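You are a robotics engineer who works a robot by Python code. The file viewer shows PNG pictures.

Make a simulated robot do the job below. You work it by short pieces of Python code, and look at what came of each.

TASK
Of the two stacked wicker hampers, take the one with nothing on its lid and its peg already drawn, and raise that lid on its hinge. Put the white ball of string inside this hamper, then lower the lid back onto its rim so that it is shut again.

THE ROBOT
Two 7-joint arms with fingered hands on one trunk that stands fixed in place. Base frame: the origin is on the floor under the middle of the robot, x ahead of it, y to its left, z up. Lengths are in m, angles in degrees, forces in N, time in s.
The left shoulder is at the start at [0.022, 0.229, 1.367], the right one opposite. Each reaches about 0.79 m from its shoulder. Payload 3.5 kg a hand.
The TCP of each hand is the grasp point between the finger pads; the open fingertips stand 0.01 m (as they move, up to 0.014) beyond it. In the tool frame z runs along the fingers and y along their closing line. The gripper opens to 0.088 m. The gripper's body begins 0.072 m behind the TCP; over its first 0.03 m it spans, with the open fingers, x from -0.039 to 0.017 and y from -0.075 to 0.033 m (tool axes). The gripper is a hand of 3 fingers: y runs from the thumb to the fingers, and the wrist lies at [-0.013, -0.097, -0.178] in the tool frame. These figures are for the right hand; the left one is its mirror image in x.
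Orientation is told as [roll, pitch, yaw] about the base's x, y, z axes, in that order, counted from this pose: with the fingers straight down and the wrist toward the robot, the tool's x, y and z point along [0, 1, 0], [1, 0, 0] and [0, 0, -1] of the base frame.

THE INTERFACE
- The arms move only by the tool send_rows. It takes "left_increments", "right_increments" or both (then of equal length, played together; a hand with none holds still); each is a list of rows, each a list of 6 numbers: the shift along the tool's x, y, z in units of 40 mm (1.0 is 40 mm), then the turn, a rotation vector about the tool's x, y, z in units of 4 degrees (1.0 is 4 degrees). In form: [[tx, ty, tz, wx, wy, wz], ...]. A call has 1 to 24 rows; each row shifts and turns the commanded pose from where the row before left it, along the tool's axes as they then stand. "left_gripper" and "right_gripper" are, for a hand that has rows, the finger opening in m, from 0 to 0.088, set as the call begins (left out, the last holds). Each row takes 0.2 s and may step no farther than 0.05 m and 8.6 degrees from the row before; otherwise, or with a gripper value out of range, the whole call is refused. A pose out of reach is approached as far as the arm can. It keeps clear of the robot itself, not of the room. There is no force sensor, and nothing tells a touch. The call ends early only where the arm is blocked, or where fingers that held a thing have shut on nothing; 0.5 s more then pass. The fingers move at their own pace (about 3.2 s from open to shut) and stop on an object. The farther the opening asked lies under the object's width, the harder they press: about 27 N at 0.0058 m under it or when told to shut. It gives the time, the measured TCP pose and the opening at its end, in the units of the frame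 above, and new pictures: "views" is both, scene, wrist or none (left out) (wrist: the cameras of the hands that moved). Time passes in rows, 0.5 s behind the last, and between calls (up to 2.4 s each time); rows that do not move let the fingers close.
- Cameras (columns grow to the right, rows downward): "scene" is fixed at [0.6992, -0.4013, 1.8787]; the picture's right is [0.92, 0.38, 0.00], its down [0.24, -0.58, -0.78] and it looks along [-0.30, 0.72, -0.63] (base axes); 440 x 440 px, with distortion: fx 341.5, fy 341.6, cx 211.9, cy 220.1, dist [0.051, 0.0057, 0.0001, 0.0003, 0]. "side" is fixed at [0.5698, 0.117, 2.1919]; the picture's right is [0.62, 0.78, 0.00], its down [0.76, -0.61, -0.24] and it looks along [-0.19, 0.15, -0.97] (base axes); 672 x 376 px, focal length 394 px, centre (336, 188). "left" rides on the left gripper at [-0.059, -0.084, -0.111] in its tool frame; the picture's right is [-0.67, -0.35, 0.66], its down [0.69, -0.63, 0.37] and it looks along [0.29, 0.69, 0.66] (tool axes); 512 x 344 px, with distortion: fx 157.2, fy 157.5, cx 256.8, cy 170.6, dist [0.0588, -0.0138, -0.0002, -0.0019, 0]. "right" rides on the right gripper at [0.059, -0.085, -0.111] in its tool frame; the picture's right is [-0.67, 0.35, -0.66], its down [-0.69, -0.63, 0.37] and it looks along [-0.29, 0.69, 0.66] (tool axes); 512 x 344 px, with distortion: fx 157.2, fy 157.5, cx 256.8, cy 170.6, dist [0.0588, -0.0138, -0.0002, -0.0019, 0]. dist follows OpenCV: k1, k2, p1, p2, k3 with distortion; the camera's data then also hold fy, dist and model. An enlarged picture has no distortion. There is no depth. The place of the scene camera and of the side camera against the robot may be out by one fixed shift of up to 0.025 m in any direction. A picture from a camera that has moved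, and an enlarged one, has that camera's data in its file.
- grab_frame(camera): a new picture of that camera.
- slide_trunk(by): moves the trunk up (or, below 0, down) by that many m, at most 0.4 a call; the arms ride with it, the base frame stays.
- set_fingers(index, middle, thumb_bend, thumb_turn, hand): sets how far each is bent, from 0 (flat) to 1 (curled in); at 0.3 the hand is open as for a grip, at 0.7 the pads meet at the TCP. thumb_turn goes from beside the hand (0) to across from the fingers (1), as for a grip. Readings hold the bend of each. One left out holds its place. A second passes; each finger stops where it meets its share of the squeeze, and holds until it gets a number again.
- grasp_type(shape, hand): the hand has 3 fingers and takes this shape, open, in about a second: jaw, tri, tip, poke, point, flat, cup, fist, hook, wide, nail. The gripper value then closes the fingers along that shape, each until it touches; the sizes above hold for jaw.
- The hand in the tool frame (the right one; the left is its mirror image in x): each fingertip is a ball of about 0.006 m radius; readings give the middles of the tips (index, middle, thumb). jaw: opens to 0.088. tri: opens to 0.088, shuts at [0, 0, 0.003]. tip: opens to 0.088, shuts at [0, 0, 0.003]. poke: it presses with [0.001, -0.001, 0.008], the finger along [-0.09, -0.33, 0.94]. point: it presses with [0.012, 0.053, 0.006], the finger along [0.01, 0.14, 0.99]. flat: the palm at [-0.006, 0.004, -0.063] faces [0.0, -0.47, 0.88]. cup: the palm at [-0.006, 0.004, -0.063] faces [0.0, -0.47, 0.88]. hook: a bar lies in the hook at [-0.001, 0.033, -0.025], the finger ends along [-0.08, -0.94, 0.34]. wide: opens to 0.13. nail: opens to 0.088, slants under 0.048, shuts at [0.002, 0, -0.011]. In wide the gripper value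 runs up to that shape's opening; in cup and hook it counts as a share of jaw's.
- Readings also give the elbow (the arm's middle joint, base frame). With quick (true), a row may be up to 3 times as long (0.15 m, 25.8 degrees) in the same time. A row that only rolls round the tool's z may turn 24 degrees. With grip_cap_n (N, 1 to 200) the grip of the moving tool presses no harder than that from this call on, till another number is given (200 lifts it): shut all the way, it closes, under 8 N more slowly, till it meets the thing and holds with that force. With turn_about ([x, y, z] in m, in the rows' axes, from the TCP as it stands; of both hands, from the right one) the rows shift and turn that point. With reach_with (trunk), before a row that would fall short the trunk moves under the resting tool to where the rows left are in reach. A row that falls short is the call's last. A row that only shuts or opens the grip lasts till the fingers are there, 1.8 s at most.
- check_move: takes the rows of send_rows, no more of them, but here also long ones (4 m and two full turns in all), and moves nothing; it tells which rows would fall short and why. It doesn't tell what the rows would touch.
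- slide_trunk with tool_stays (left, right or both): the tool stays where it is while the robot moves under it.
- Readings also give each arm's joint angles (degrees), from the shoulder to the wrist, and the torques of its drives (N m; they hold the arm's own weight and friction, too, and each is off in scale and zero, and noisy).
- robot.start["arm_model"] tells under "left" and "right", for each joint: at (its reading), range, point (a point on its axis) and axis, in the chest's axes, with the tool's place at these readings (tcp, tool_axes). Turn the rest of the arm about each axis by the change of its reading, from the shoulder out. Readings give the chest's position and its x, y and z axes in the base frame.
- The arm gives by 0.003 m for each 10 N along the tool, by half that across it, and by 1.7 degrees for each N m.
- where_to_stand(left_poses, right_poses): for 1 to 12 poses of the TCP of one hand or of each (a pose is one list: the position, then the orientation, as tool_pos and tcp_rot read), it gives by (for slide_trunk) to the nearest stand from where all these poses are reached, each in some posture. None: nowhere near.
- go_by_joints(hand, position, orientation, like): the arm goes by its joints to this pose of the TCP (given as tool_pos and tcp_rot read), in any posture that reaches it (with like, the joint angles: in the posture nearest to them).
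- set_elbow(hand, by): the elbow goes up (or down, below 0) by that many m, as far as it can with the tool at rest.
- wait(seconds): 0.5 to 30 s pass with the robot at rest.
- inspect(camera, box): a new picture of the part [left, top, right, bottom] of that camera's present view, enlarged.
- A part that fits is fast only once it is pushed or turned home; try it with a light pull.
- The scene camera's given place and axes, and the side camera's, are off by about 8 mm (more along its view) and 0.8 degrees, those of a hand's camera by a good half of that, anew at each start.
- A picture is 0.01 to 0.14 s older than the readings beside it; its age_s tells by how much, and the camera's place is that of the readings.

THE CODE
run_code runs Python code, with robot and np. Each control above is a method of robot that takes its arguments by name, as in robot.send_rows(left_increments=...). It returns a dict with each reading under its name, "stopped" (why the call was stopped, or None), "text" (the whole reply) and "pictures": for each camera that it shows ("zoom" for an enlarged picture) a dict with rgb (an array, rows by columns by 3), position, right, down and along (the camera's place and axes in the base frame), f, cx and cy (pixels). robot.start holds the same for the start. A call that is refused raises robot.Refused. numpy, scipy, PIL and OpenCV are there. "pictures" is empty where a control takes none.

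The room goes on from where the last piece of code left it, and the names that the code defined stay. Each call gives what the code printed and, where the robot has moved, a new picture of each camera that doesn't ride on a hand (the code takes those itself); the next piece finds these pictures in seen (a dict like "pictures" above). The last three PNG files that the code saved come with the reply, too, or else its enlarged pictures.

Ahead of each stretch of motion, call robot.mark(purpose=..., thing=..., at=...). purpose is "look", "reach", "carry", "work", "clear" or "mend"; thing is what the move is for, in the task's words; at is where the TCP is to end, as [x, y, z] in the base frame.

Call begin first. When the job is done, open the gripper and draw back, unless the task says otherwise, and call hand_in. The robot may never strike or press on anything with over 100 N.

Request:
begin()

```text
The code runs in /workdir/runs/start0.
time: 0.0
left_tool_pos: [0.3098, 0.4046, 1.6315]
left_tcp_rot: [0.0, 0.0, 0.0]
left_gripper_width: 0.0878
left_shape: jaw
left_bend: [0.3, 0.3, 0.3, 0.97]
left_fingertips: [[-0.0049, 0.0494, 0.0022], [0.0087, 0.0501, 0.0023], [0.0007, -0.0501, 0.0014]]
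left_joint angles: [151.3, 20.0, 87.2, 70.4, 14.2, 146.1, 57.6]
left_joint torques: [6.23, -0.24, -2.51, -2.39, 0.35, 0.11, 0.07]
left_elbow: [0.1661, 0.1908, 1.6321]
right_tool_pos: [0.3427, 0.026, 1.5297]
right_tcp_rot: [0.1, 0.1, 0.0]
right_gripper_width: 0.0874
right_shape: jaw
right_bend: [0.3, 0.3, 0.3, 0.97]
right_fingertips: [[0.0044, 0.0488, 0.0022], [-0.0087, 0.0507, 0.0033], [-0.0002, -0.0504, 0.0017]]
right_joint angles: [144.6, 42.1, -80.3, 85.5, -109.3, 116.5, -143.2]
right_joint torques: [7.94, 4.52, 3.01, -2.93, -0.28, -0.17, 0.07]
right_elbow: [0.1885, -0.2561, 1.6188]
trunk travel left (down, up): [-0.405, 0.05]
chest position: [-0.0264, 0.0004, 1.3361]
chest axes: [[1.0, -0.0002, -0.009], [0.0002, 1.0, -0.0007], [0.009, 0.0007, 1.0]]
at 0 s; pictures: scene, side
```

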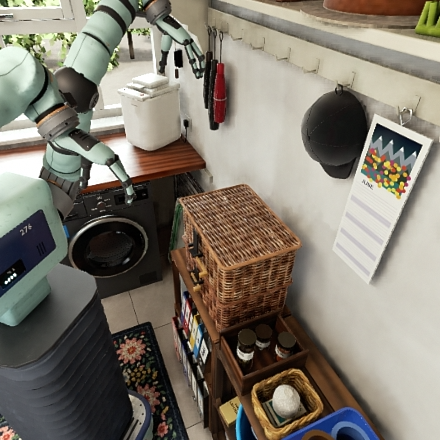

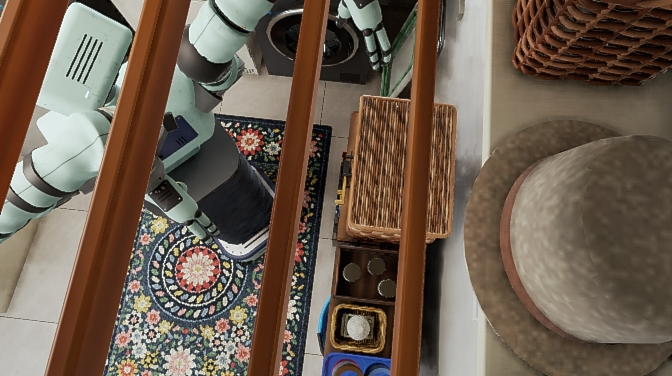

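```python
from PIL import Image
import json
print(robot.start.keys())
print(robot.start['text'])
print(json.dumps(robot.start['arm_model'],default=str))
for k,v in robot.start['pictures'].items():
    print(k,{a:(b if a!='rgb' else b.shape) for a,b in v.items()})
def save(p,name,scale=1):
    im=Image.fromarray(np.asarray(p['rgb']).astype(np.uint8))
    if scale!=1: im=im.resize((int(im.width*scale),int(im.height*scale)),Image.LANCZOS)
    im.save(name)
z1=robot.inspect(camera='scene',box=[160,170,320,350]); print(z1['text'])
z2=robot.inspect(camera='side',box=[310,80,480,260]); print(z2['text'])
save(z1['pictures']['zoom'],'z1.png'); save(z2['pictures']['zoom'],'z2.png')
print({a:(b if a!='rgb' else b.shape) for a,b in z1['pictures']['zoom'].items()})
```

```text
dict_keys(['stopped', 'text', 'time', 'left_tool_pos', 'left_tcp_rot', 'left_gripper_width', 'left_shape', 'left_bend', 'left_fingertips', 'left_joint angles', 'left_joint torques', 'left_elbow', 'right_tool_pos', 'right_tcp_rot', 'right_gripper_width', 'right_shape', 'right_bend', 'right_fingertips', 'right_joint angles', 'right_joint torques', 'right_elbow', 'trunk travel left (down, up)', 'chest position', 'chest axes', 'pictures', 'arm_model'])
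time: 0.0
left_tool_pos: [0.3098, 0.4046, 1.6315]
left_tcp_rot: [0.0, 0.0, 0.0]
left_gripper_width: 0.0878
left_shape: jaw
left_bend: [0.3, 0.3, 0.3, 0.97]
left_fingertips: [[-0.0049, 0.0494, 0.0022], [0.0087, 0.0501, 0.0023], [0.0007, -0.0501, 0.0014]]
left_joint angles: [151.3, 20.0, 87.2, 70.4, 14.2, 146.1, 57.6]
left_joint torques: [6.23, -0.24, -2.51, -2.39, 0.35, 0.11, 0.07]
left_elbow: [0.1661, 0.1908, 1.6321]
right_tool_pos: [0.3427, 0.026, 1.5297]
right_tcp_rot: [0.1, 0.1, 0.0]
right_gripper_width: 0.0874
right_shape: jaw
right_bend: [0.3, 0.3, 0.3, 0.97]
right_fingertips: [[0.0044, 0.0488, 0.0022], [-0.0087, 0.0507, 0.0033], [-0.0002, -0.0504, 0.0017]]
right_joint angles: [144.6, 42.1, -80.3, 85.5, -109.3, 116.5, -143.2]
right_joint torques: [7.94, 4.52, 3.01, -2.93, -0.28, -0.17, 0.07]
right_elbow: [0.1885, -0.2561, 1.6188]
trunk travel left (down, up): [-0.405, 0.05]
chest position: [-0.0264, 0.0004, 1.3361]
chest axes: [[1.0, -0.0002, -0.009], [0.0002, 1.0, -0.0007], [0.009, 0.0007, 1.0]]
{"left": {"at": [151.29, 19.95, 87.22, 70.43, 14.19, 146.08, 57.61], "range": [[-66.0, 170.0], [-23.0, 147.0], [-147.0, 147.0], [2.0, 144.0], [-164.0, 164.0], [-164.0, 164.0], [-172.0, 172.0]], "point": [[0.0383, 0.1721, -0.0037], [0.0478, 0.2284, 0.0321], [0.0911, 0.2092, 0.109], [0.1901, 0.1919, 0.2965], [0.2127, 0.2529, 0.367], [0.2318, 0.4146, 0.4732], [0.2653, 0.4146, 0.4296]], "axis": [[0.0004, -0.9551, -0.2962], [-0.8776, -0.1423, 0.4577], [-0.4788, 0.2134, -0.8516], [-0.8755, -0.189, 0.4448], [-0.0981, -0.8317, -0.5465], [-0.8845, -0.4638, -0.0505], [-0.6101, -0.0014, 0.7924]], "slides": [false, false, false, false, false, false, false], "tcp": [0.3305, 0.4022, 0.2964], "tool_axes": [[-0.0001, 1.0, 0.0016], [1.0, 0.0001, 0.0103], [0.0103, 0.0016, -0.9999]]}, "right":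 {"at": [144.64, 42.06, -80.31, 85.53, -109.31, 116.5, -143.18], "range": [[-66.0, 170.0], [-23.0, 147.0], [-147.0, 147.0], [2.0, 144.0], [-164.0, 164.0], [-164.0, 164.0], [-172.0, 172.0]], "point": [[0.0383, -0.1739, -0.0039], [0.0498, -0.2306, 0.0306], [0.0971, -0.2472, 0.1057], [0.2105, -0.2576, 0.2854], [0.2384, -0.1767, 0.3289], [0.2662, 0.011, 0.371], [0.2997, 0.011, 0.3274]], "axis": [[-0.0004, -0.9555, 0.2949], [0.8163, -0.1706, -0.5519], [0.5239, -0.1837, 0.8317], [-0.8456, 0.0052, 0.5338], [0.1429, 0.9657, 0.2169], [-0.1067, 0.6937, -0.7123], [0.6093, 0.0005, -0.793]], "slides": [false, false, false, false, false, false, false], "tcp": [0.3648, 0.0238, 0.1941], "tool_axes": [[0.0002, 1.0, 0.0007], [1.0, -0.0002, 0.0094], [0.0094, 0.0007, -1.0]]}}
scene {'position': array([ 0.6992, -0.4013,  1.8787]), 'right': array([0.9237, 0.383 , 0.    ]), 'down': array([ 0.241 , -0.5812, -0.7773]), 'along': array([-0.2977,  0.718 , -0.6292]), 'f': 341.5, 'cx': 211.9, 'cy': 220.1, 'fy': 341.6, 'dist': array([0.051 , 0.0057, 0.0001, 0.0003, 0.    ]), 'model': 'radial', 'age_s': 0.061, 'rgb': (440, 440, 3)}
right {'position': array([0.2575, 0.087 , 1.6401]), 'right': array([ 0.3495, -0.6695,  0.6554]), 'down': array([-0.63  , -0.6857, -0.3646]), 'along': array([ 0.6935, -0.2854, -0.6614]), 'f': 157.2, 'cx': 256.8, 'cy': 170.6, 'fy': 157.5, 'dist': array([ 0.0588, -0.0138, -0.0002, -0.0019,  0.    ]), 'model': 'radial', 'age_s': 0.022, 'rgb': (344, 512, 3)}
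left {'position': array([0.2251, 0.344 , 1.7427]), 'right': array([-0.3485, -0.6708, -0.6547]), 'down': array([-0.6297,  0.6849, -0.3667]), 'along': array([ 0.6943,  0.2844, -0.661 ]), 'f': 157.2, 'cx': 256.8, 'cy': 170.6, 'fy': 157.5, 'dist': array([ 0.0588, -0.0138, -0.0002, -0.0019,  0.    ]), 'model': 'radial', 'age_s': 0.035, 'rgb': (344, 512, 3)}
side {'position': array([0.5698, 0.117 , 2.1919]), 'right': array([0.6238, 0.7816, 0.    ]), 'down': array([ 0.7583, -0.6052, -0.2423]), 'along': array([-0.1894,  0.1512, -0.9702]), 'f': 394.2, 'cx': 336.0, 'cy': 188.0, 'age_s': 0.095, 'rgb': (376, 672, 3)}
2.46 times; it has an f, cx and cy of its own
2.09 times; it has an f, cx and cy of its own
{'position': array([ 0.6992, -0.4013,  1.8787]), 'right': array([0.9237, 0.383 , 0.    ]), 'down': array([ 0.241 , -0.5812, -0.7773]), 'along': array([-0.2977,  0.718 , -0.6292]), 'f': 840.3, 'cx': 151.3, 'cy': 122.9, 'age_s': 0.061, 'rgb': (440, 440, 3)}
at 0 s; pictures: z1.png, z2.png
```

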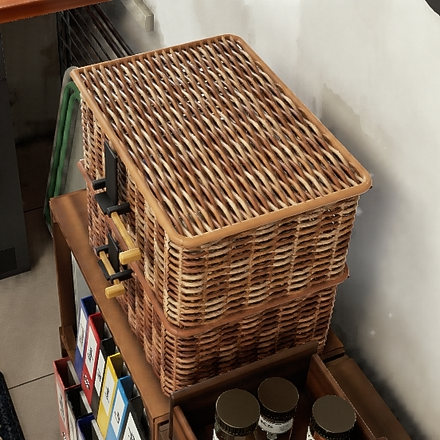

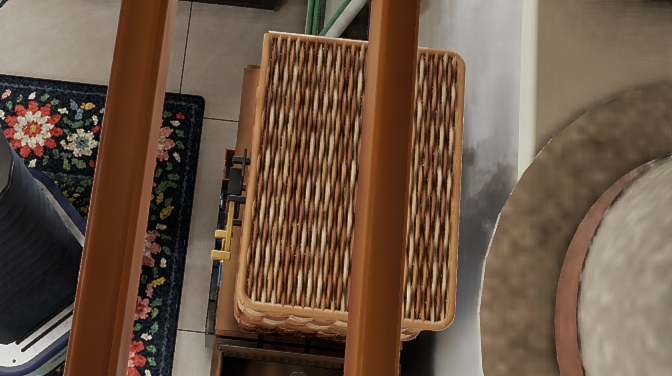

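```python
z3=robot.inspect(camera='scene',box=[170,220,240,290]); print(z3['text'])
save(z3['pictures']['zoom'],'z3.png',2)
save(robot.start['pictures']['left'],'l.png',2); save(robot.start['pictures']['right'],'r.png',2)
```

```text
6.29 times; it has an f, cx and cy of its own
at 0 s; pictures: z3.png, l.png, r.png
```

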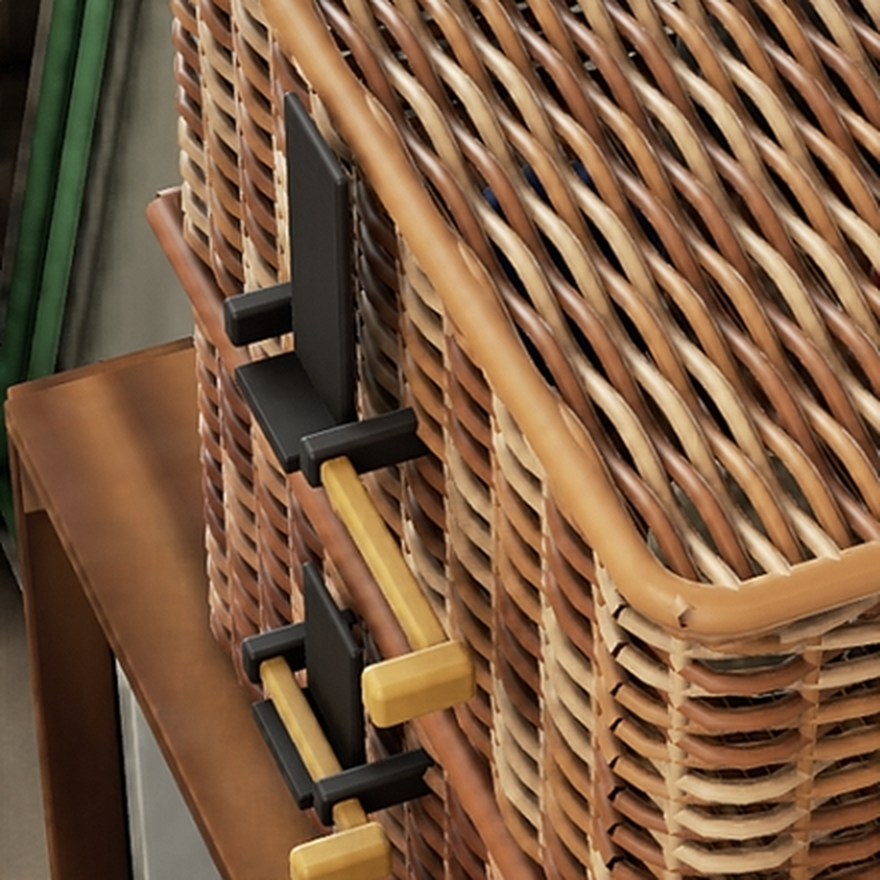

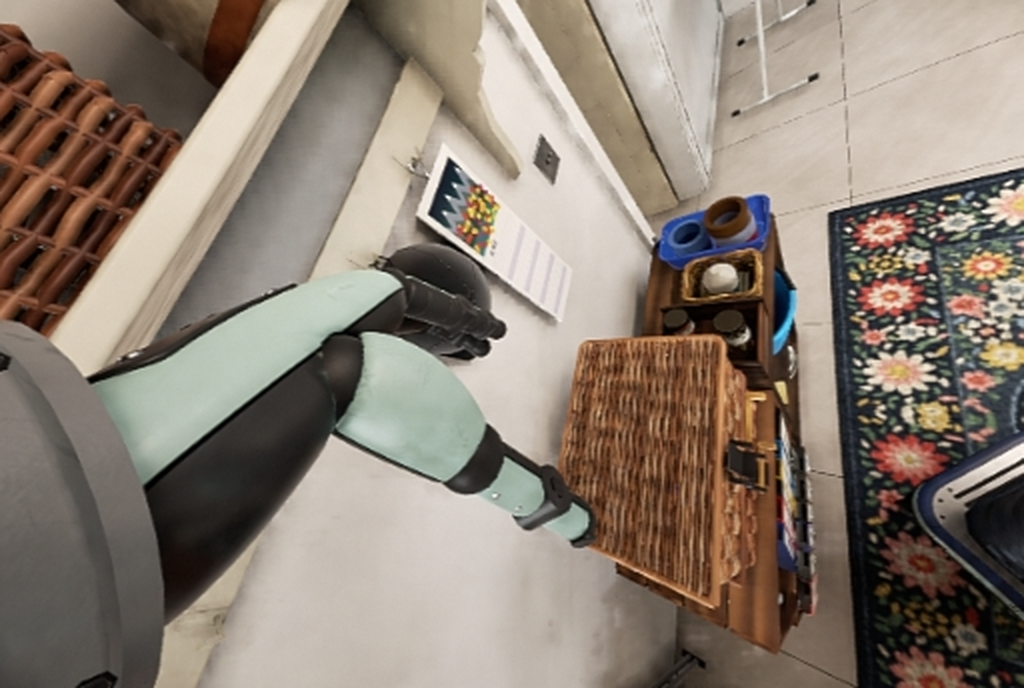

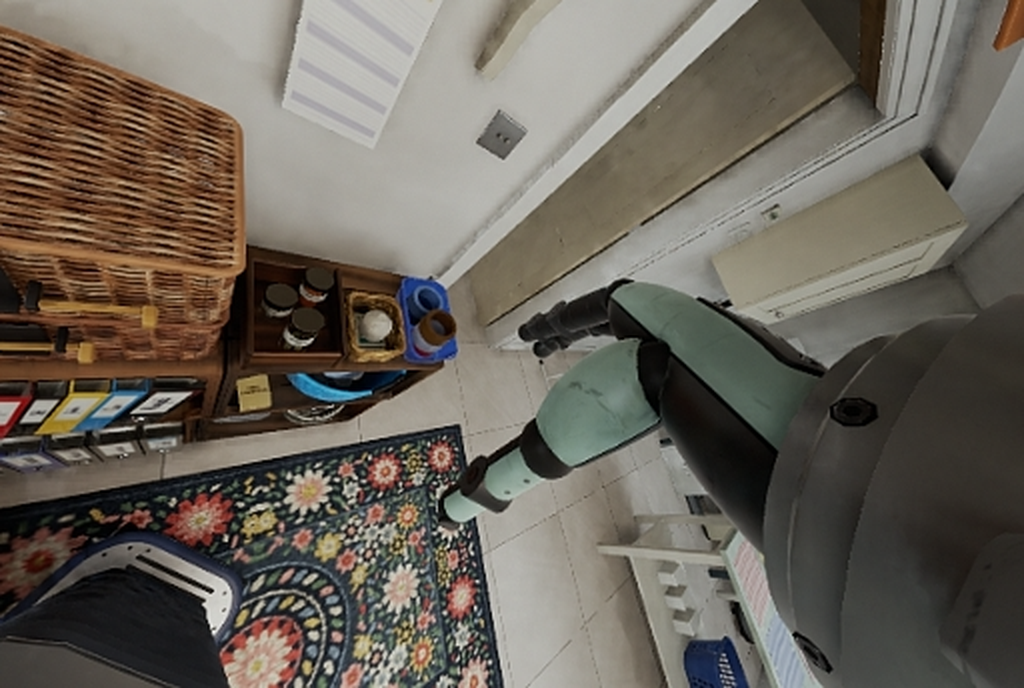

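```python
zl=robot.inspect(camera='left',box=[260,150,420,320]); print(zl['text'])
zr=robot.inspect(camera='right',box=[0,0,180,200]); print(zr['text'])
zl2=robot.inspect(camera='left',box=[340,190,410,260]); print(zl2['text'])
save(zl['pictures']['zoom'],'zl.png',2); save(zr['pictures']['zoom'],'zr.png',2); save(zl2['pictures']['zoom'],'zl2.png',2)
for z in (zl,zr,zl2): print({a:(b if a!='rgb' else b.shape) for a,b in z['pictures']['zoom'].items()})
```

```text
2.11 times; it has an f, cx and cy of its own
1.80 times; it has an f, cx and cy of its own
5.07 times; it has an f, cx and cy of its own
{'position': array([0.2251, 0.344 , 1.7427]), 'right': array([-0.3485, -0.6708, -0.6547]), 'down': array([-0.6297,  0.6849, -0.3667]), 'along': array([ 0.6943,  0.2844, -0.661 ]), 'f': 331.0, 'cx': 87.3, 'cy': 43.2, 'age_s': 0.035, 'rgb': (346, 512, 3)}
{'position': array([0.2575, 0.087 , 1.6401]), 'right': array([ 0.3495, -0.6695,  0.6554]), 'down': array([-0.63  , -0.6857, -0.3646]), 'along': array([ 0.6935, -0.2854, -0.6614]), 'f': 282.8, 'cx': 456.5, 'cy': 293.6, 'age_s': 0.022, 'rgb': (346, 512, 3)}
{'position': array([0.2251, 0.344 , 1.7427]), 'right': array([-0.3485, -0.6708, -0.6547]), 'down': array([-0.6297,  0.6849, -0.3667]), 'along': array([ 0.6943,  0.2844, -0.661 ]), 'f': 796.4, 'cx': -324.4, 'cy': -94.9, 'age_s': 0.035, 'rgb': (346, 512, 3)}
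at 0 s; pictures: zl.png, zr.png, zl2.png
```

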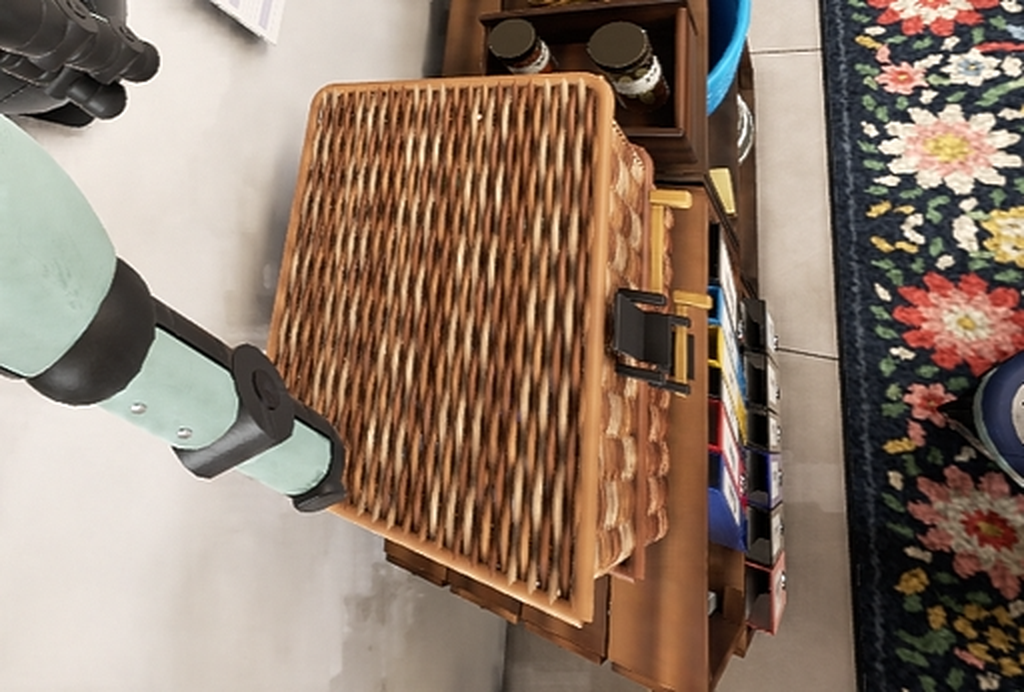

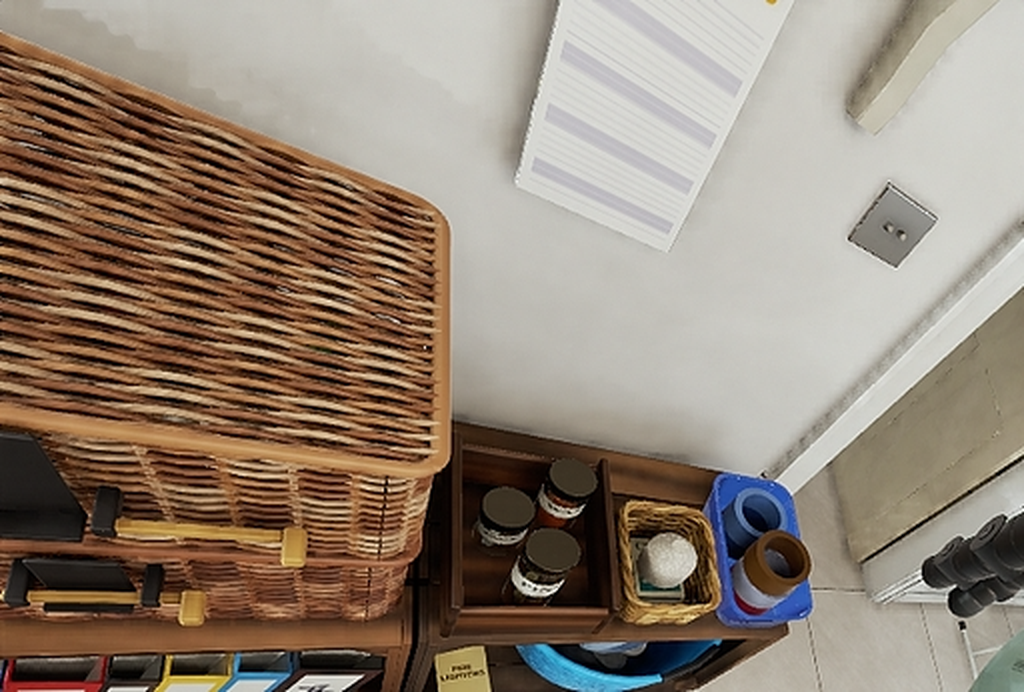

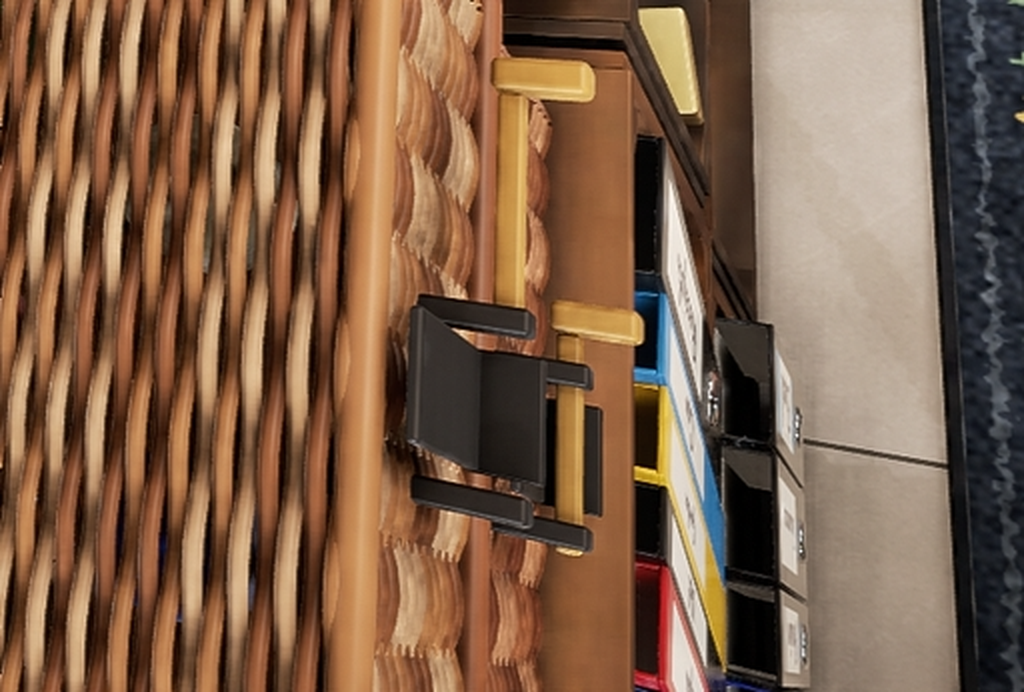

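```python
import cv2
from scipy.spatial.transform import Rotation as Rot
np.set_printoptions(precision=4,suppress=True,linewidth=160)
def P(z): return z['pictures']['zoom'] if 'pictures' in z else z
def ray(p,u,v,s=1):
    p=P(p); 
    if s!=1: u=(u+0.5)/s-0.5; v=(v+0.5)/s-0.5
    f=p['f']; fy=p.get('fy',f)
    if 'dist' in p:
        K=np.array([[f,0,p['cx']],[0,fy,p['cy']],[0,0,1.]])
        x,y=cv2.undistortPoints(np.array([[[u,v]]],float),K,np.array(p['dist'],float))[0,0]
    else: x,y=(u-p['cx'])/f,(v-p['cy'])/fy
    d=x*np.array(p['right'])+y*np.array(p['down'])+np.array(p['along'])
    return np.array(p['position'],float),d/np.linalg.norm(d)
def proj(p,X,s=1):
    p=P(p); X=np.atleast_2d(X)-p['position']
    c=np.stack([X@p['right'],X@p['down'],X@p['along']],1)
    f=p['f']; fy=p.get('fy',f)
    K=np.array([[f,0,p['cx']],[0,fy,p['cy']],[0,0,1.]])
    uv=cv2.projectPoints(c,np.zeros(3),np.zeros(3),K,np.array(p.get('dist',np.zeros(5)),float))[0][:,0]
    return (uv+0.5)*s-0.5
def tri(*rs):
    A=np.zeros((3,3));b=np.zeros(3)
    for o,d in rs:
        M=np.eye(3)-np.outer(d,d);A+=M;b+=M@o
    X=np.linalg.solve(A,b)
    return X,np.array([np.linalg.norm(np.cross(X-o,d)) for o,d in rs])
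def onz(r,z):
    o,d=r; return o+d*(z-o[2])/d[2]
print('FL',tri(ray(z1,71,70),ray(z2,265,32),ray(zl,588,626,2)))
print('BL',tri(ray(z1,238,33),ray(z2,466,53)))
print('BR',tri(ray(z1,377,183),ray(z2,454,332),ray(zl,313,82,2),ray(zr,450,210,2)))
print('FR',tri(ray(z1,181,250),ray(z2,236,307),ray(zl,614,72,2),ray(zr,448,480,2)))
print('hasp top L',tri(ray(z3,288,92,2),ray(zl2,413,446,2)))
print('hasp top R',tri(ray(z3,340,182,2),ray(zl2,418,307,2),ray(zr,30,434,2)))
print('lip L',tri(ray(z3,237,370,2),ray(zl2,543,487,2)))
print('lip R',tri(ray(z3,287,460,2),ray(zl2,546,360,2)))
print('peg head',tri(ray(z3,420,680,2),ray(zl2,545,78,2),ray(zr,294,546,2),ray(z2,219,255)))
S=robot.start['pictures']
print('ball',tri(ray(S['scene'],286,401),ray(S['side'],359,328),ray(S['left'],720,278,2),ray(zr,668,560,2)))
zb1=robot.inspect(camera='scene',box=[245,360,325,440]);zb2=robot.inspect(camera='side',box=[320,295,400,360]);zb3=robot.inspect(camera='right',box=[160,135,220,190])
save(P(zb1),'zb1.png',2);save(P(zb2),'zb2.png',1.5);save(P(zb3),'zb3.png',2)
```

```text
FL (array([0.1978, 0.5159, 1.1455]), array([0.0103, 0.007 , 0.0171]))
BL (array([0.3899, 0.7114, 1.1375]), array([0.0004, 0.0004]))
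BR (array([0.668 , 0.4357, 1.1623]), array([0.0147, 0.0089, 0.0145, 0.0097]))
FR (array([0.4769, 0.2431, 1.152 ]), array([0.014 , 0.0113, 0.0091, 0.0148]))
hasp top L (array([0.316 , 0.3896, 1.1426]), array([0.0131, 0.0131]))
hasp top R (array([0.3477, 0.3633, 1.1536]), array([0.0203, 0.0072, 0.0136]))
lip L (array([0.303 , 0.3757, 1.047 ]), array([0.0129, 0.0129]))
lip R (array([0.3317, 0.3464, 1.0498]), array([0.0125, 0.0125]))
peg head (array([0.3984, 0.2799, 1.0728]), array([0.0164, 0.0103, 0.0169, 0.0119]))
ball (array([0.7259, 0.1004, 0.8723]), array([0.0163, 0.0123, 0.0111, 0.0192]))
at 0 s; pictures: zb1.png, zb2.png, zb3.png
```

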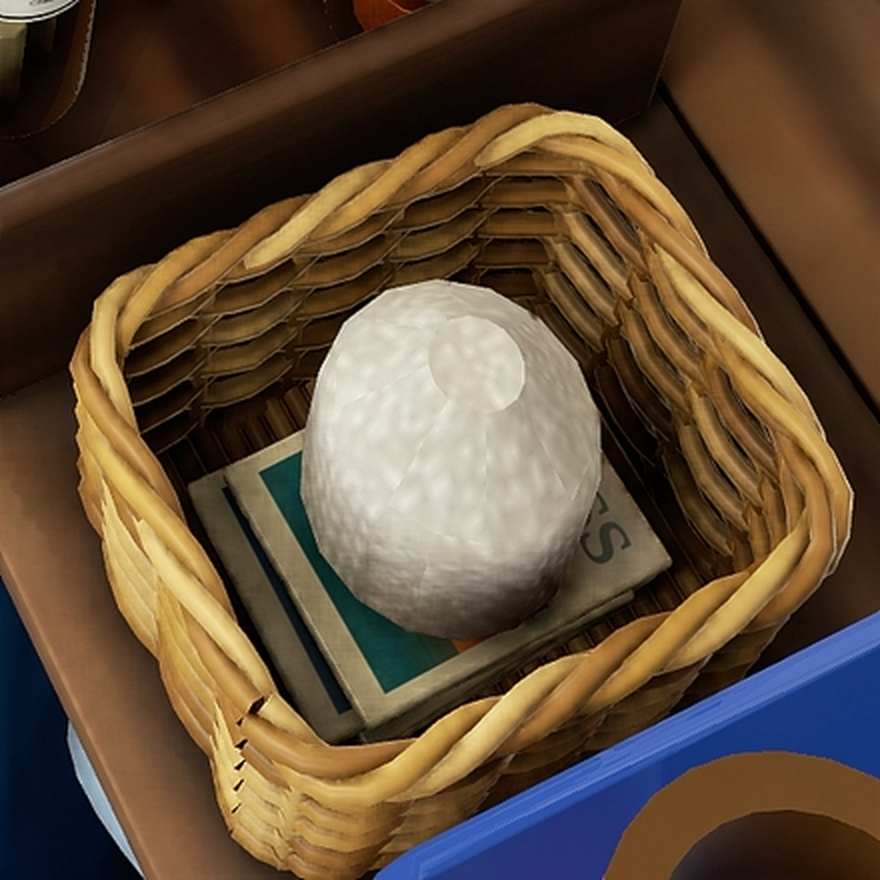

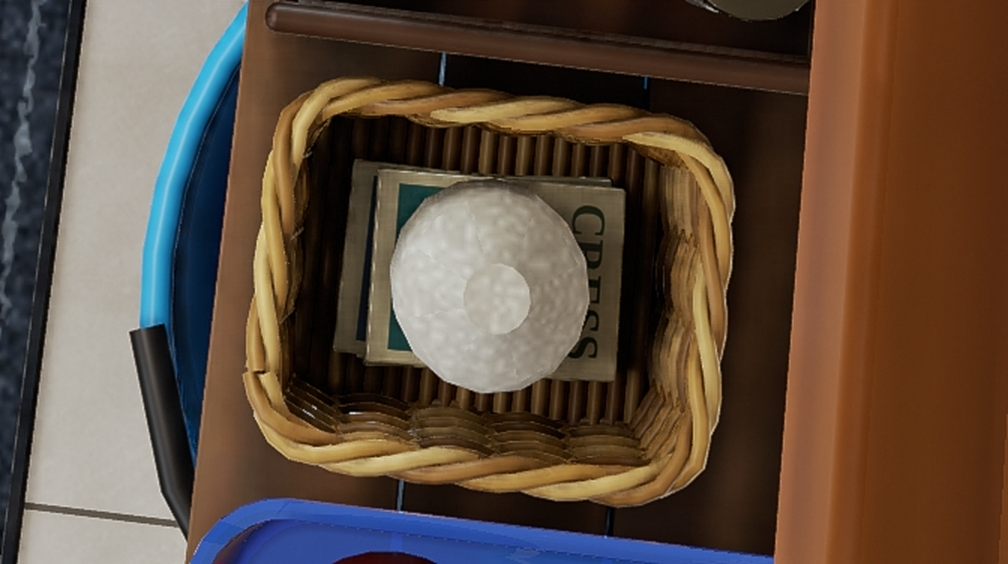

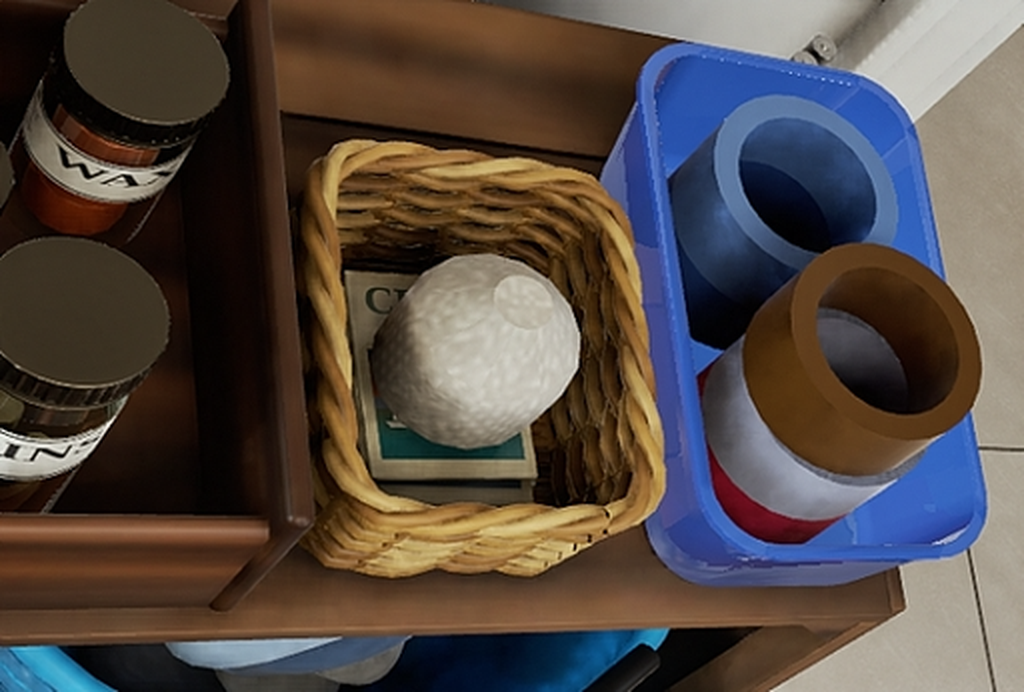

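```python
R0=np.array([[0,1,0],[1,0,0],[0,0,-1.]]).T
def Rof(rpy): return Rot.from_euler('xyz',rpy,degrees=True).as_matrix()@R0
def rpyof(R): return Rot.from_matrix(R@R0.T).as_euler('xyz',degrees=True)
st=robot.start
def tips(st,h): return np.array(st[h+'_tool_pos'])+np.array(st[h+'_fingertips'])@Rof(st[h+'_tcp_rot']).T
from PIL import ImageDraw
def overlay(p,X,name,s=2,lines=None):
    p=P(p); im=Image.fromarray(np.asarray(p['rgb']).astype(np.uint8)); im=im.resize((int(im.width*s),int(im.height*s)),Image.LANCZOS)
    d=ImageDraw.Draw(im)
    if X is not None:
      for i,(u,v) in enumerate(proj(p,X,s)):
        d.ellipse([u-3,v-3,u+3,v+3],outline=(255,0,0)); d.text((u+5,v),str(i),fill=(255,255,0))
    for L in (lines or []):
        uv=proj(p,np.array(L),s); d.line([tuple(a) for a in uv],fill=(0,255,0))
    if name: im.save(name)
    return im
for c in ('scene','side'):
    for h in ('left','right'): print(c,h,proj(S[c],tips(st,h)))
a1=robot.inspect(camera='scene',box=[145,30,220,105]); a2=robot.inspect(camera='scene',box=[60,150,150,240])
a3=robot.inspect(camera='side',box=[310,15,410,80]); a4=robot.inspect(camera='side',box=[140,180,240,255])
ims=[overlay(a1,tips(st,'left'),None,1.5),overlay(a2,tips(st,'right'),None,1.5)]
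W=Image.new('RGB',(1320,660)); W.paste(ims[0],(0,0)); W.paste(ims[1],(660,0)); W.save('a12.png')
overlay(a3,tips(st,'left'),'a3.png',1.5);overlay(a4,tips(st,'right'),'a4.png',1.5)
```

```text
scene left [[208.9092  73.7903]
 [211.3382  72.2998]
 [173.2664  68.1025]]
scene right [[146.5585 191.5024]
 [143.7472 196.0619]
 [ 99.4411 181.0094]]
side left [[392.1921  66.0204]
 [398.931   61.6123]
 [355.4212  21.4597]]
side right [[230.002  234.3327]
 [224.429  240.1413]
 [194.9092 191.2352]]
at 0 s; pictures: a12.png, a3.png, a4.png
```

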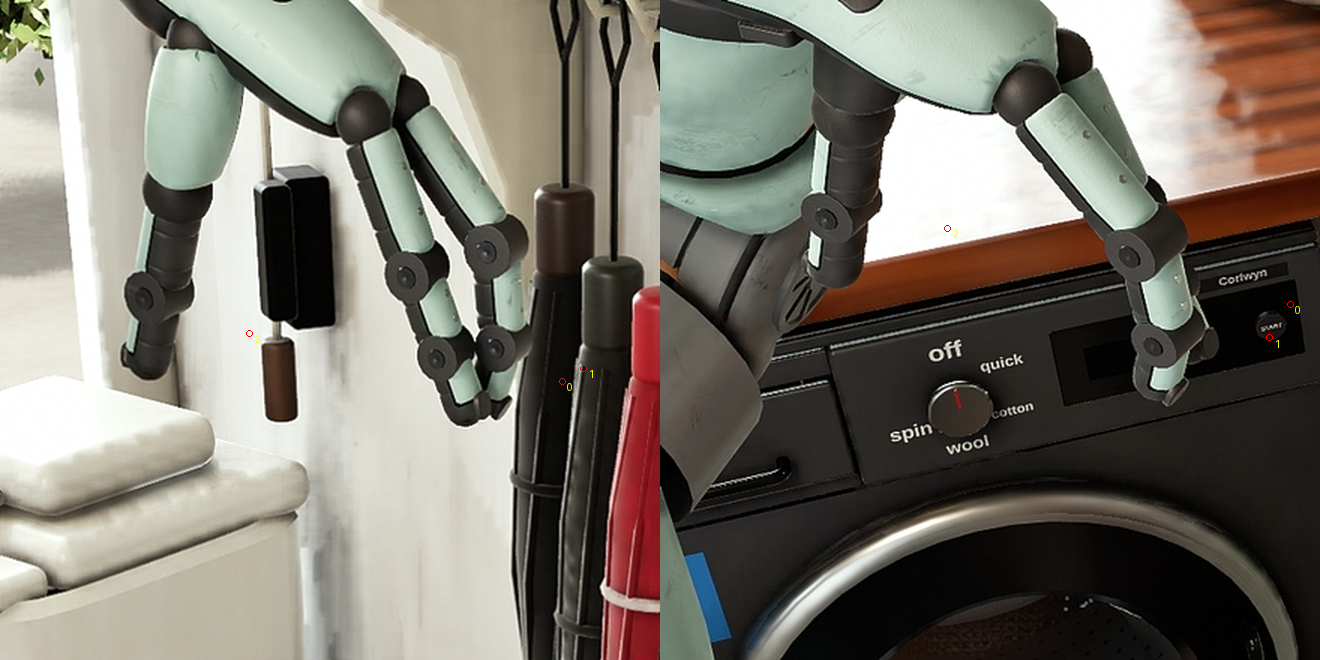

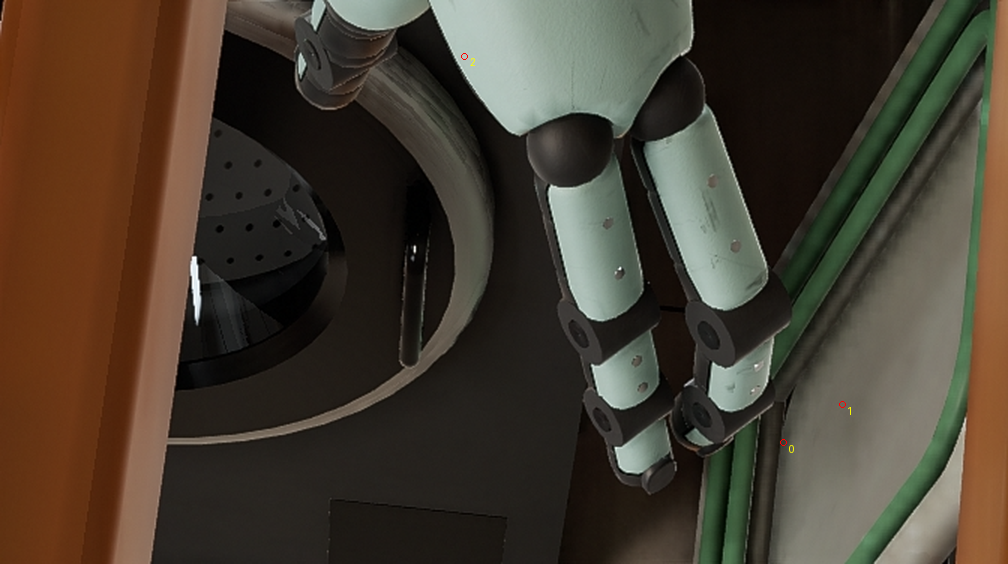

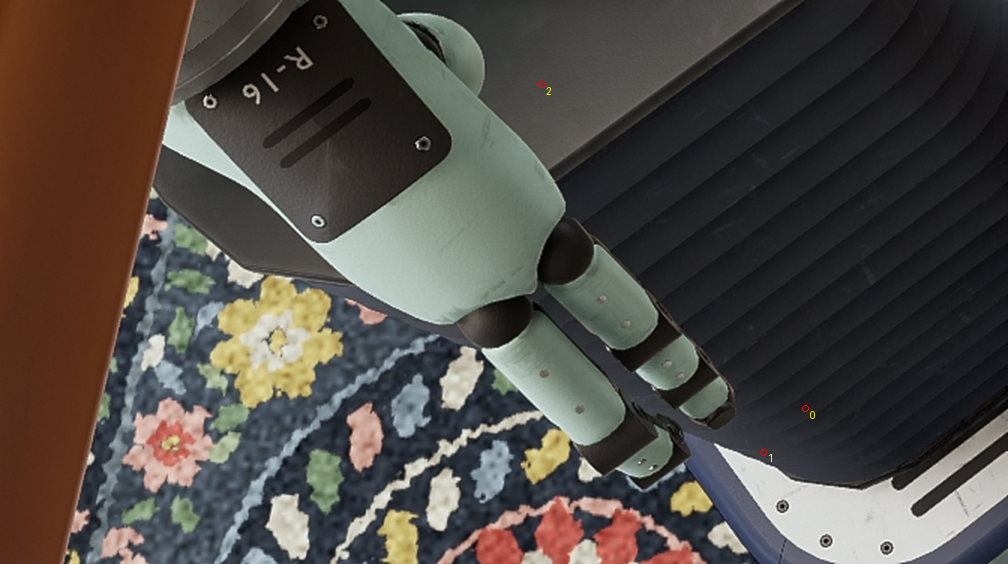

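```python
b1=robot.inspect(camera='side',box=[325,145,375,210]); b2=robot.inspect(camera='left',box=[330,95,400,175]); b3=robot.inspect(camera='right',box=[0,125,90,190])
save(P(b1),'b1.png',1.5);save(P(b2),'b2.png',2);save(P(b3),'b3.png',2)
```

```text
at 0 s; pictures: b1.png, b2.png, b3.png
```

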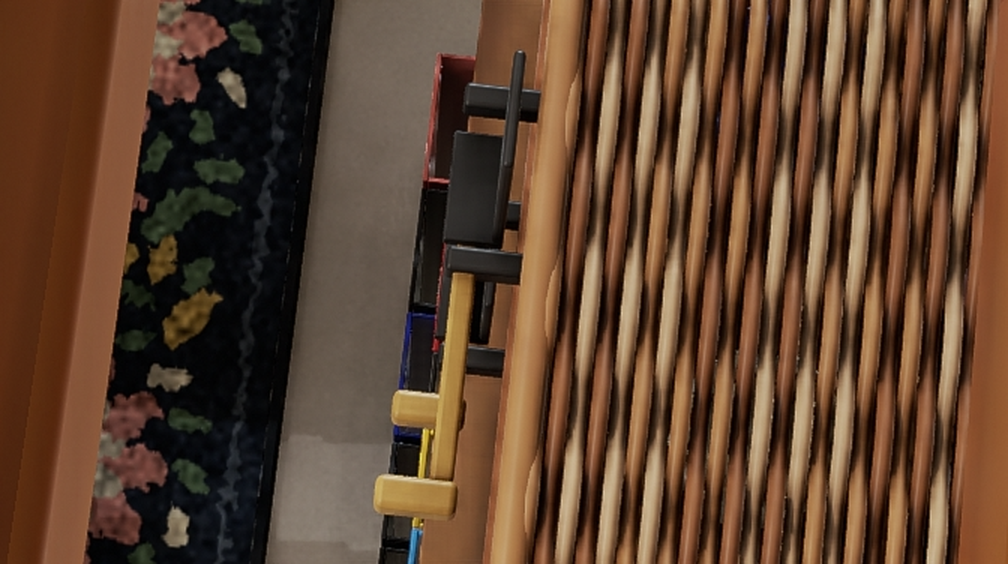

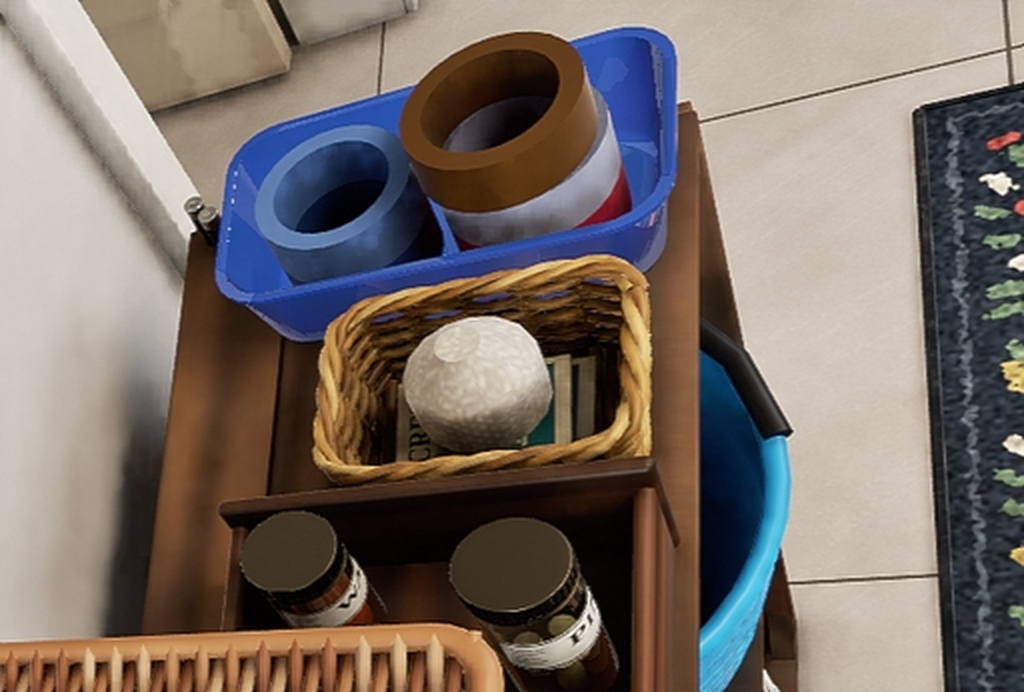

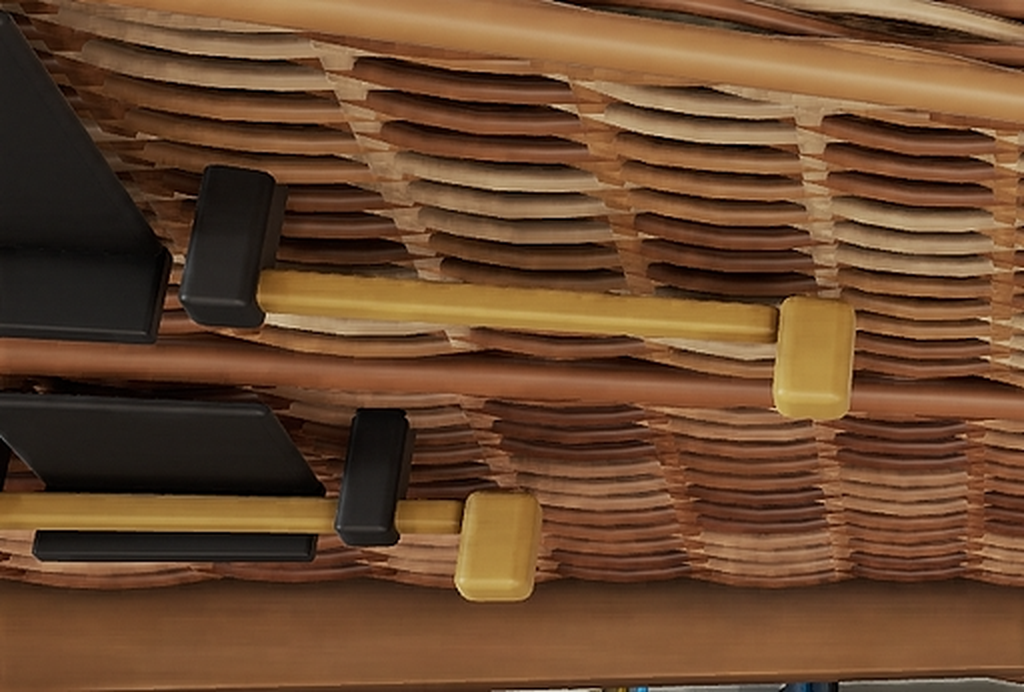

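```python
from scipy.optimize import least_squares
cams=['scene','side','left','right']
def tag(c,*zs):
    for z in zs: P(z)['cam']=c
tag('scene',z1,z3,zb1,a1,a2,S['scene']);tag('side',z2,zb2,a3,a4,b1,S['side']);tag('left',zl,zl2,b2,S['left']);tag('right',zr,zb3,b3,S['right'])
CAL={c:np.zeros(6) for c in cams}
def C(z,cal=None):
    p=dict(P(z)); x=(cal or CAL)[p['cam']]
    M=np.stack([p['right'],p['down'],p['along']],1)
    U,_,Vt=np.linalg.svd(M); M=U@Vt
    p['position']=p['position']+M@x[:3]
    M2=M@Rot.from_rotvec(x[3:]).as_matrix()
    p['right'],p['down'],p['along']=M2.T
    return p
tl,tr=tips(st,'left'),tips(st,'right')
known=[(tl[0],a1,462,408,1.5),(tl[1],a1,487,402,1.5),(tl[2],a1,148,362,1.5),
(tr[0],a2,538,346,1.5),(tr[1],a2,500,386,1.5),(tr[2],a2,178,266,1.5),
(tl[0],a3,640,463,1.5),(tl[1],a3,700,428,1.5),(tl[2],a3,330,82,1.5),(tr[0],a4,708,402,1.5)]
ties={
'balltop':[(zb1,477,364,2),(zb2,497,299,1.5),(zb3,523,301,2),(b2,456,343,2)],
'haspTL':[(z3,291,95,2),(zl2,413,444,2),(b1,520,53,1.5)],
'haspTR':[(z3,341,178,2),(zl2,418,309,2),(b1,509,162,1.5)],
'lipL':[(z3,238,370,2),(zl2,543,485,2),(b1,455,132,1.5)],
'lipR':[(z3,285,457,2),(zl2,544,361,2),(b1,445,238,1.5),(b3,152,333,2)],
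'peghead':[(z3,418,685,2),(zl2,545,79,2),(b3,815,357,2),(b1,415,497,1.5)],
'peghead2':[(zl2,598,323,2),(b3,498,546,2),(b1,428,411,1.5)],
'stapleR':[(z3,311,450,2),(zl2,527,322,2),(b3,218,300,2),(b1,452,258,1.5)],
'tape':[(zb3,886,345,2),(b2,495,103,2)],
'jar1':[(zb3,147,59,2),(b2,289,551,2),(z1,278,392,1),(S['side'],387,287,1)],
'jar2':[(b2,512,563,2),(z1,238,407,1),(S['side'],352,271,1),(zr,553,550,2)],
}
def resid(x,verbose=False):
    cal={c:x[6*i:6*i+6] for i,c in enumerate(cams)}
    sh=x[24:27]; r=list(sh/0.015)
    for c in cams:
        p=S[c]; M=np.stack([p['right'],p['down'],p['along']],1)
        if c in('scene','side'):
            r+=list((cal[c][:3]-M.T@sh)/np.array([0.005,0.005,0.008])); r+=list(cal[c][3:]/np.radians(0.55))
        else:
            r+=list(cal[c][:3]/0.003); r+=list(cal[c][3:]/np.radians(0.3))
    for X,z,u,v,s in known:
        o,d=ray(C(z,cal),u,v,s); e=np.cross(X-o,d); r+=list(e/0.0015)
        if verbose: print('known',P(z)['cam'],np.linalg.norm(e).round(4))
    for k,obs in ties.items():
        rs=[ray(C(z,cal),u,v,s) for z,u,v,s in obs]; X,e=tri(*rs)
        if verbose: print(k,X,e)
        for o,d in rs: r+=list(np.cross(X-o,d)/0.001)
    return np.array(r)
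def fit():
    global CAL
    sol=least_squares(resid,np.zeros(27),loss='soft_l1',f_scale=2,x_scale=0.01)
    CAL={c:sol.x[6*i:6*i+6] for i,c in enumerate(cams)}
    for c in cams: print(c,CAL[c][:3],np.degrees(CAL[c][3:]))
    print(sol.x[24:]); resid(sol.x,True)
fit()
c1=robot.inspect(camera='left',box=[200,140,320,290]); c2=robot.inspect(camera='right',box=[195,140,315,290]); tag('left',c1);tag('right',c2)
overlay(C(c1),tl,'c1.png');overlay(C(c2),tr,'c2.png')
```

```text
scene [ 0.0169 -0.007   0.0128] [0.4002 0.5239 0.2706]
side [ 0.0236 -0.0036 -0.0113] [-0.2898  0.1388 -0.0321]
left [0.0005 0.0005 0.0079] [-0.1251 -0.0716  0.2305]
right [ 0.0018  0.0002 -0.0015] [-0.2043  0.3135 -0.0415]
[0.0114 0.0178 0.0024]
known scene 0.0014
known scene 0.0009
known scene 0.001
known scene 0.0029
known scene 0.0011
known scene 0.0013
known side 0.0003
known side 0.0006
known side 0.0006
known side 0.0003
balltop [0.7364 0.1111 0.9177] [0.0013 0.0012 0.0021 0.0012]
haspTL [0.3289 0.4001 1.1525] [0.0003 0.0003 0.0005]
haspTR [0.3558 0.3727 1.1547] [0.     0.0003 0.0003]
lipL [0.3156 0.3867 1.0606] [0.0005 0.0001 0.0005]
lipR [0.3432 0.3589 1.0623] [0.0005 0.0003 0.0004 0.0008]
peghead [0.4095 0.2928 1.068 ] [0.0005 0.0006 0.0004 0.0002]
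peghead2 [0.3651 0.337  0.9322] [0.0001 0.0005 0.0005]
stapleR [0.3527 0.3542 1.0731] [0.0003 0.0003 0.0003 0.0003]
tape [ 0.8182 -0.0035  0.954 ] [0.0003 0.0003]
jar1 [0.6643 0.2519 0.9749] [0.0046 0.0148 0.037  0.0239]
jar2 [0.5877 0.2011 0.9657] [0.0013 0.0029 0.0023 0.0007]
at 0 s; pictures: c1.png, c2.png
```

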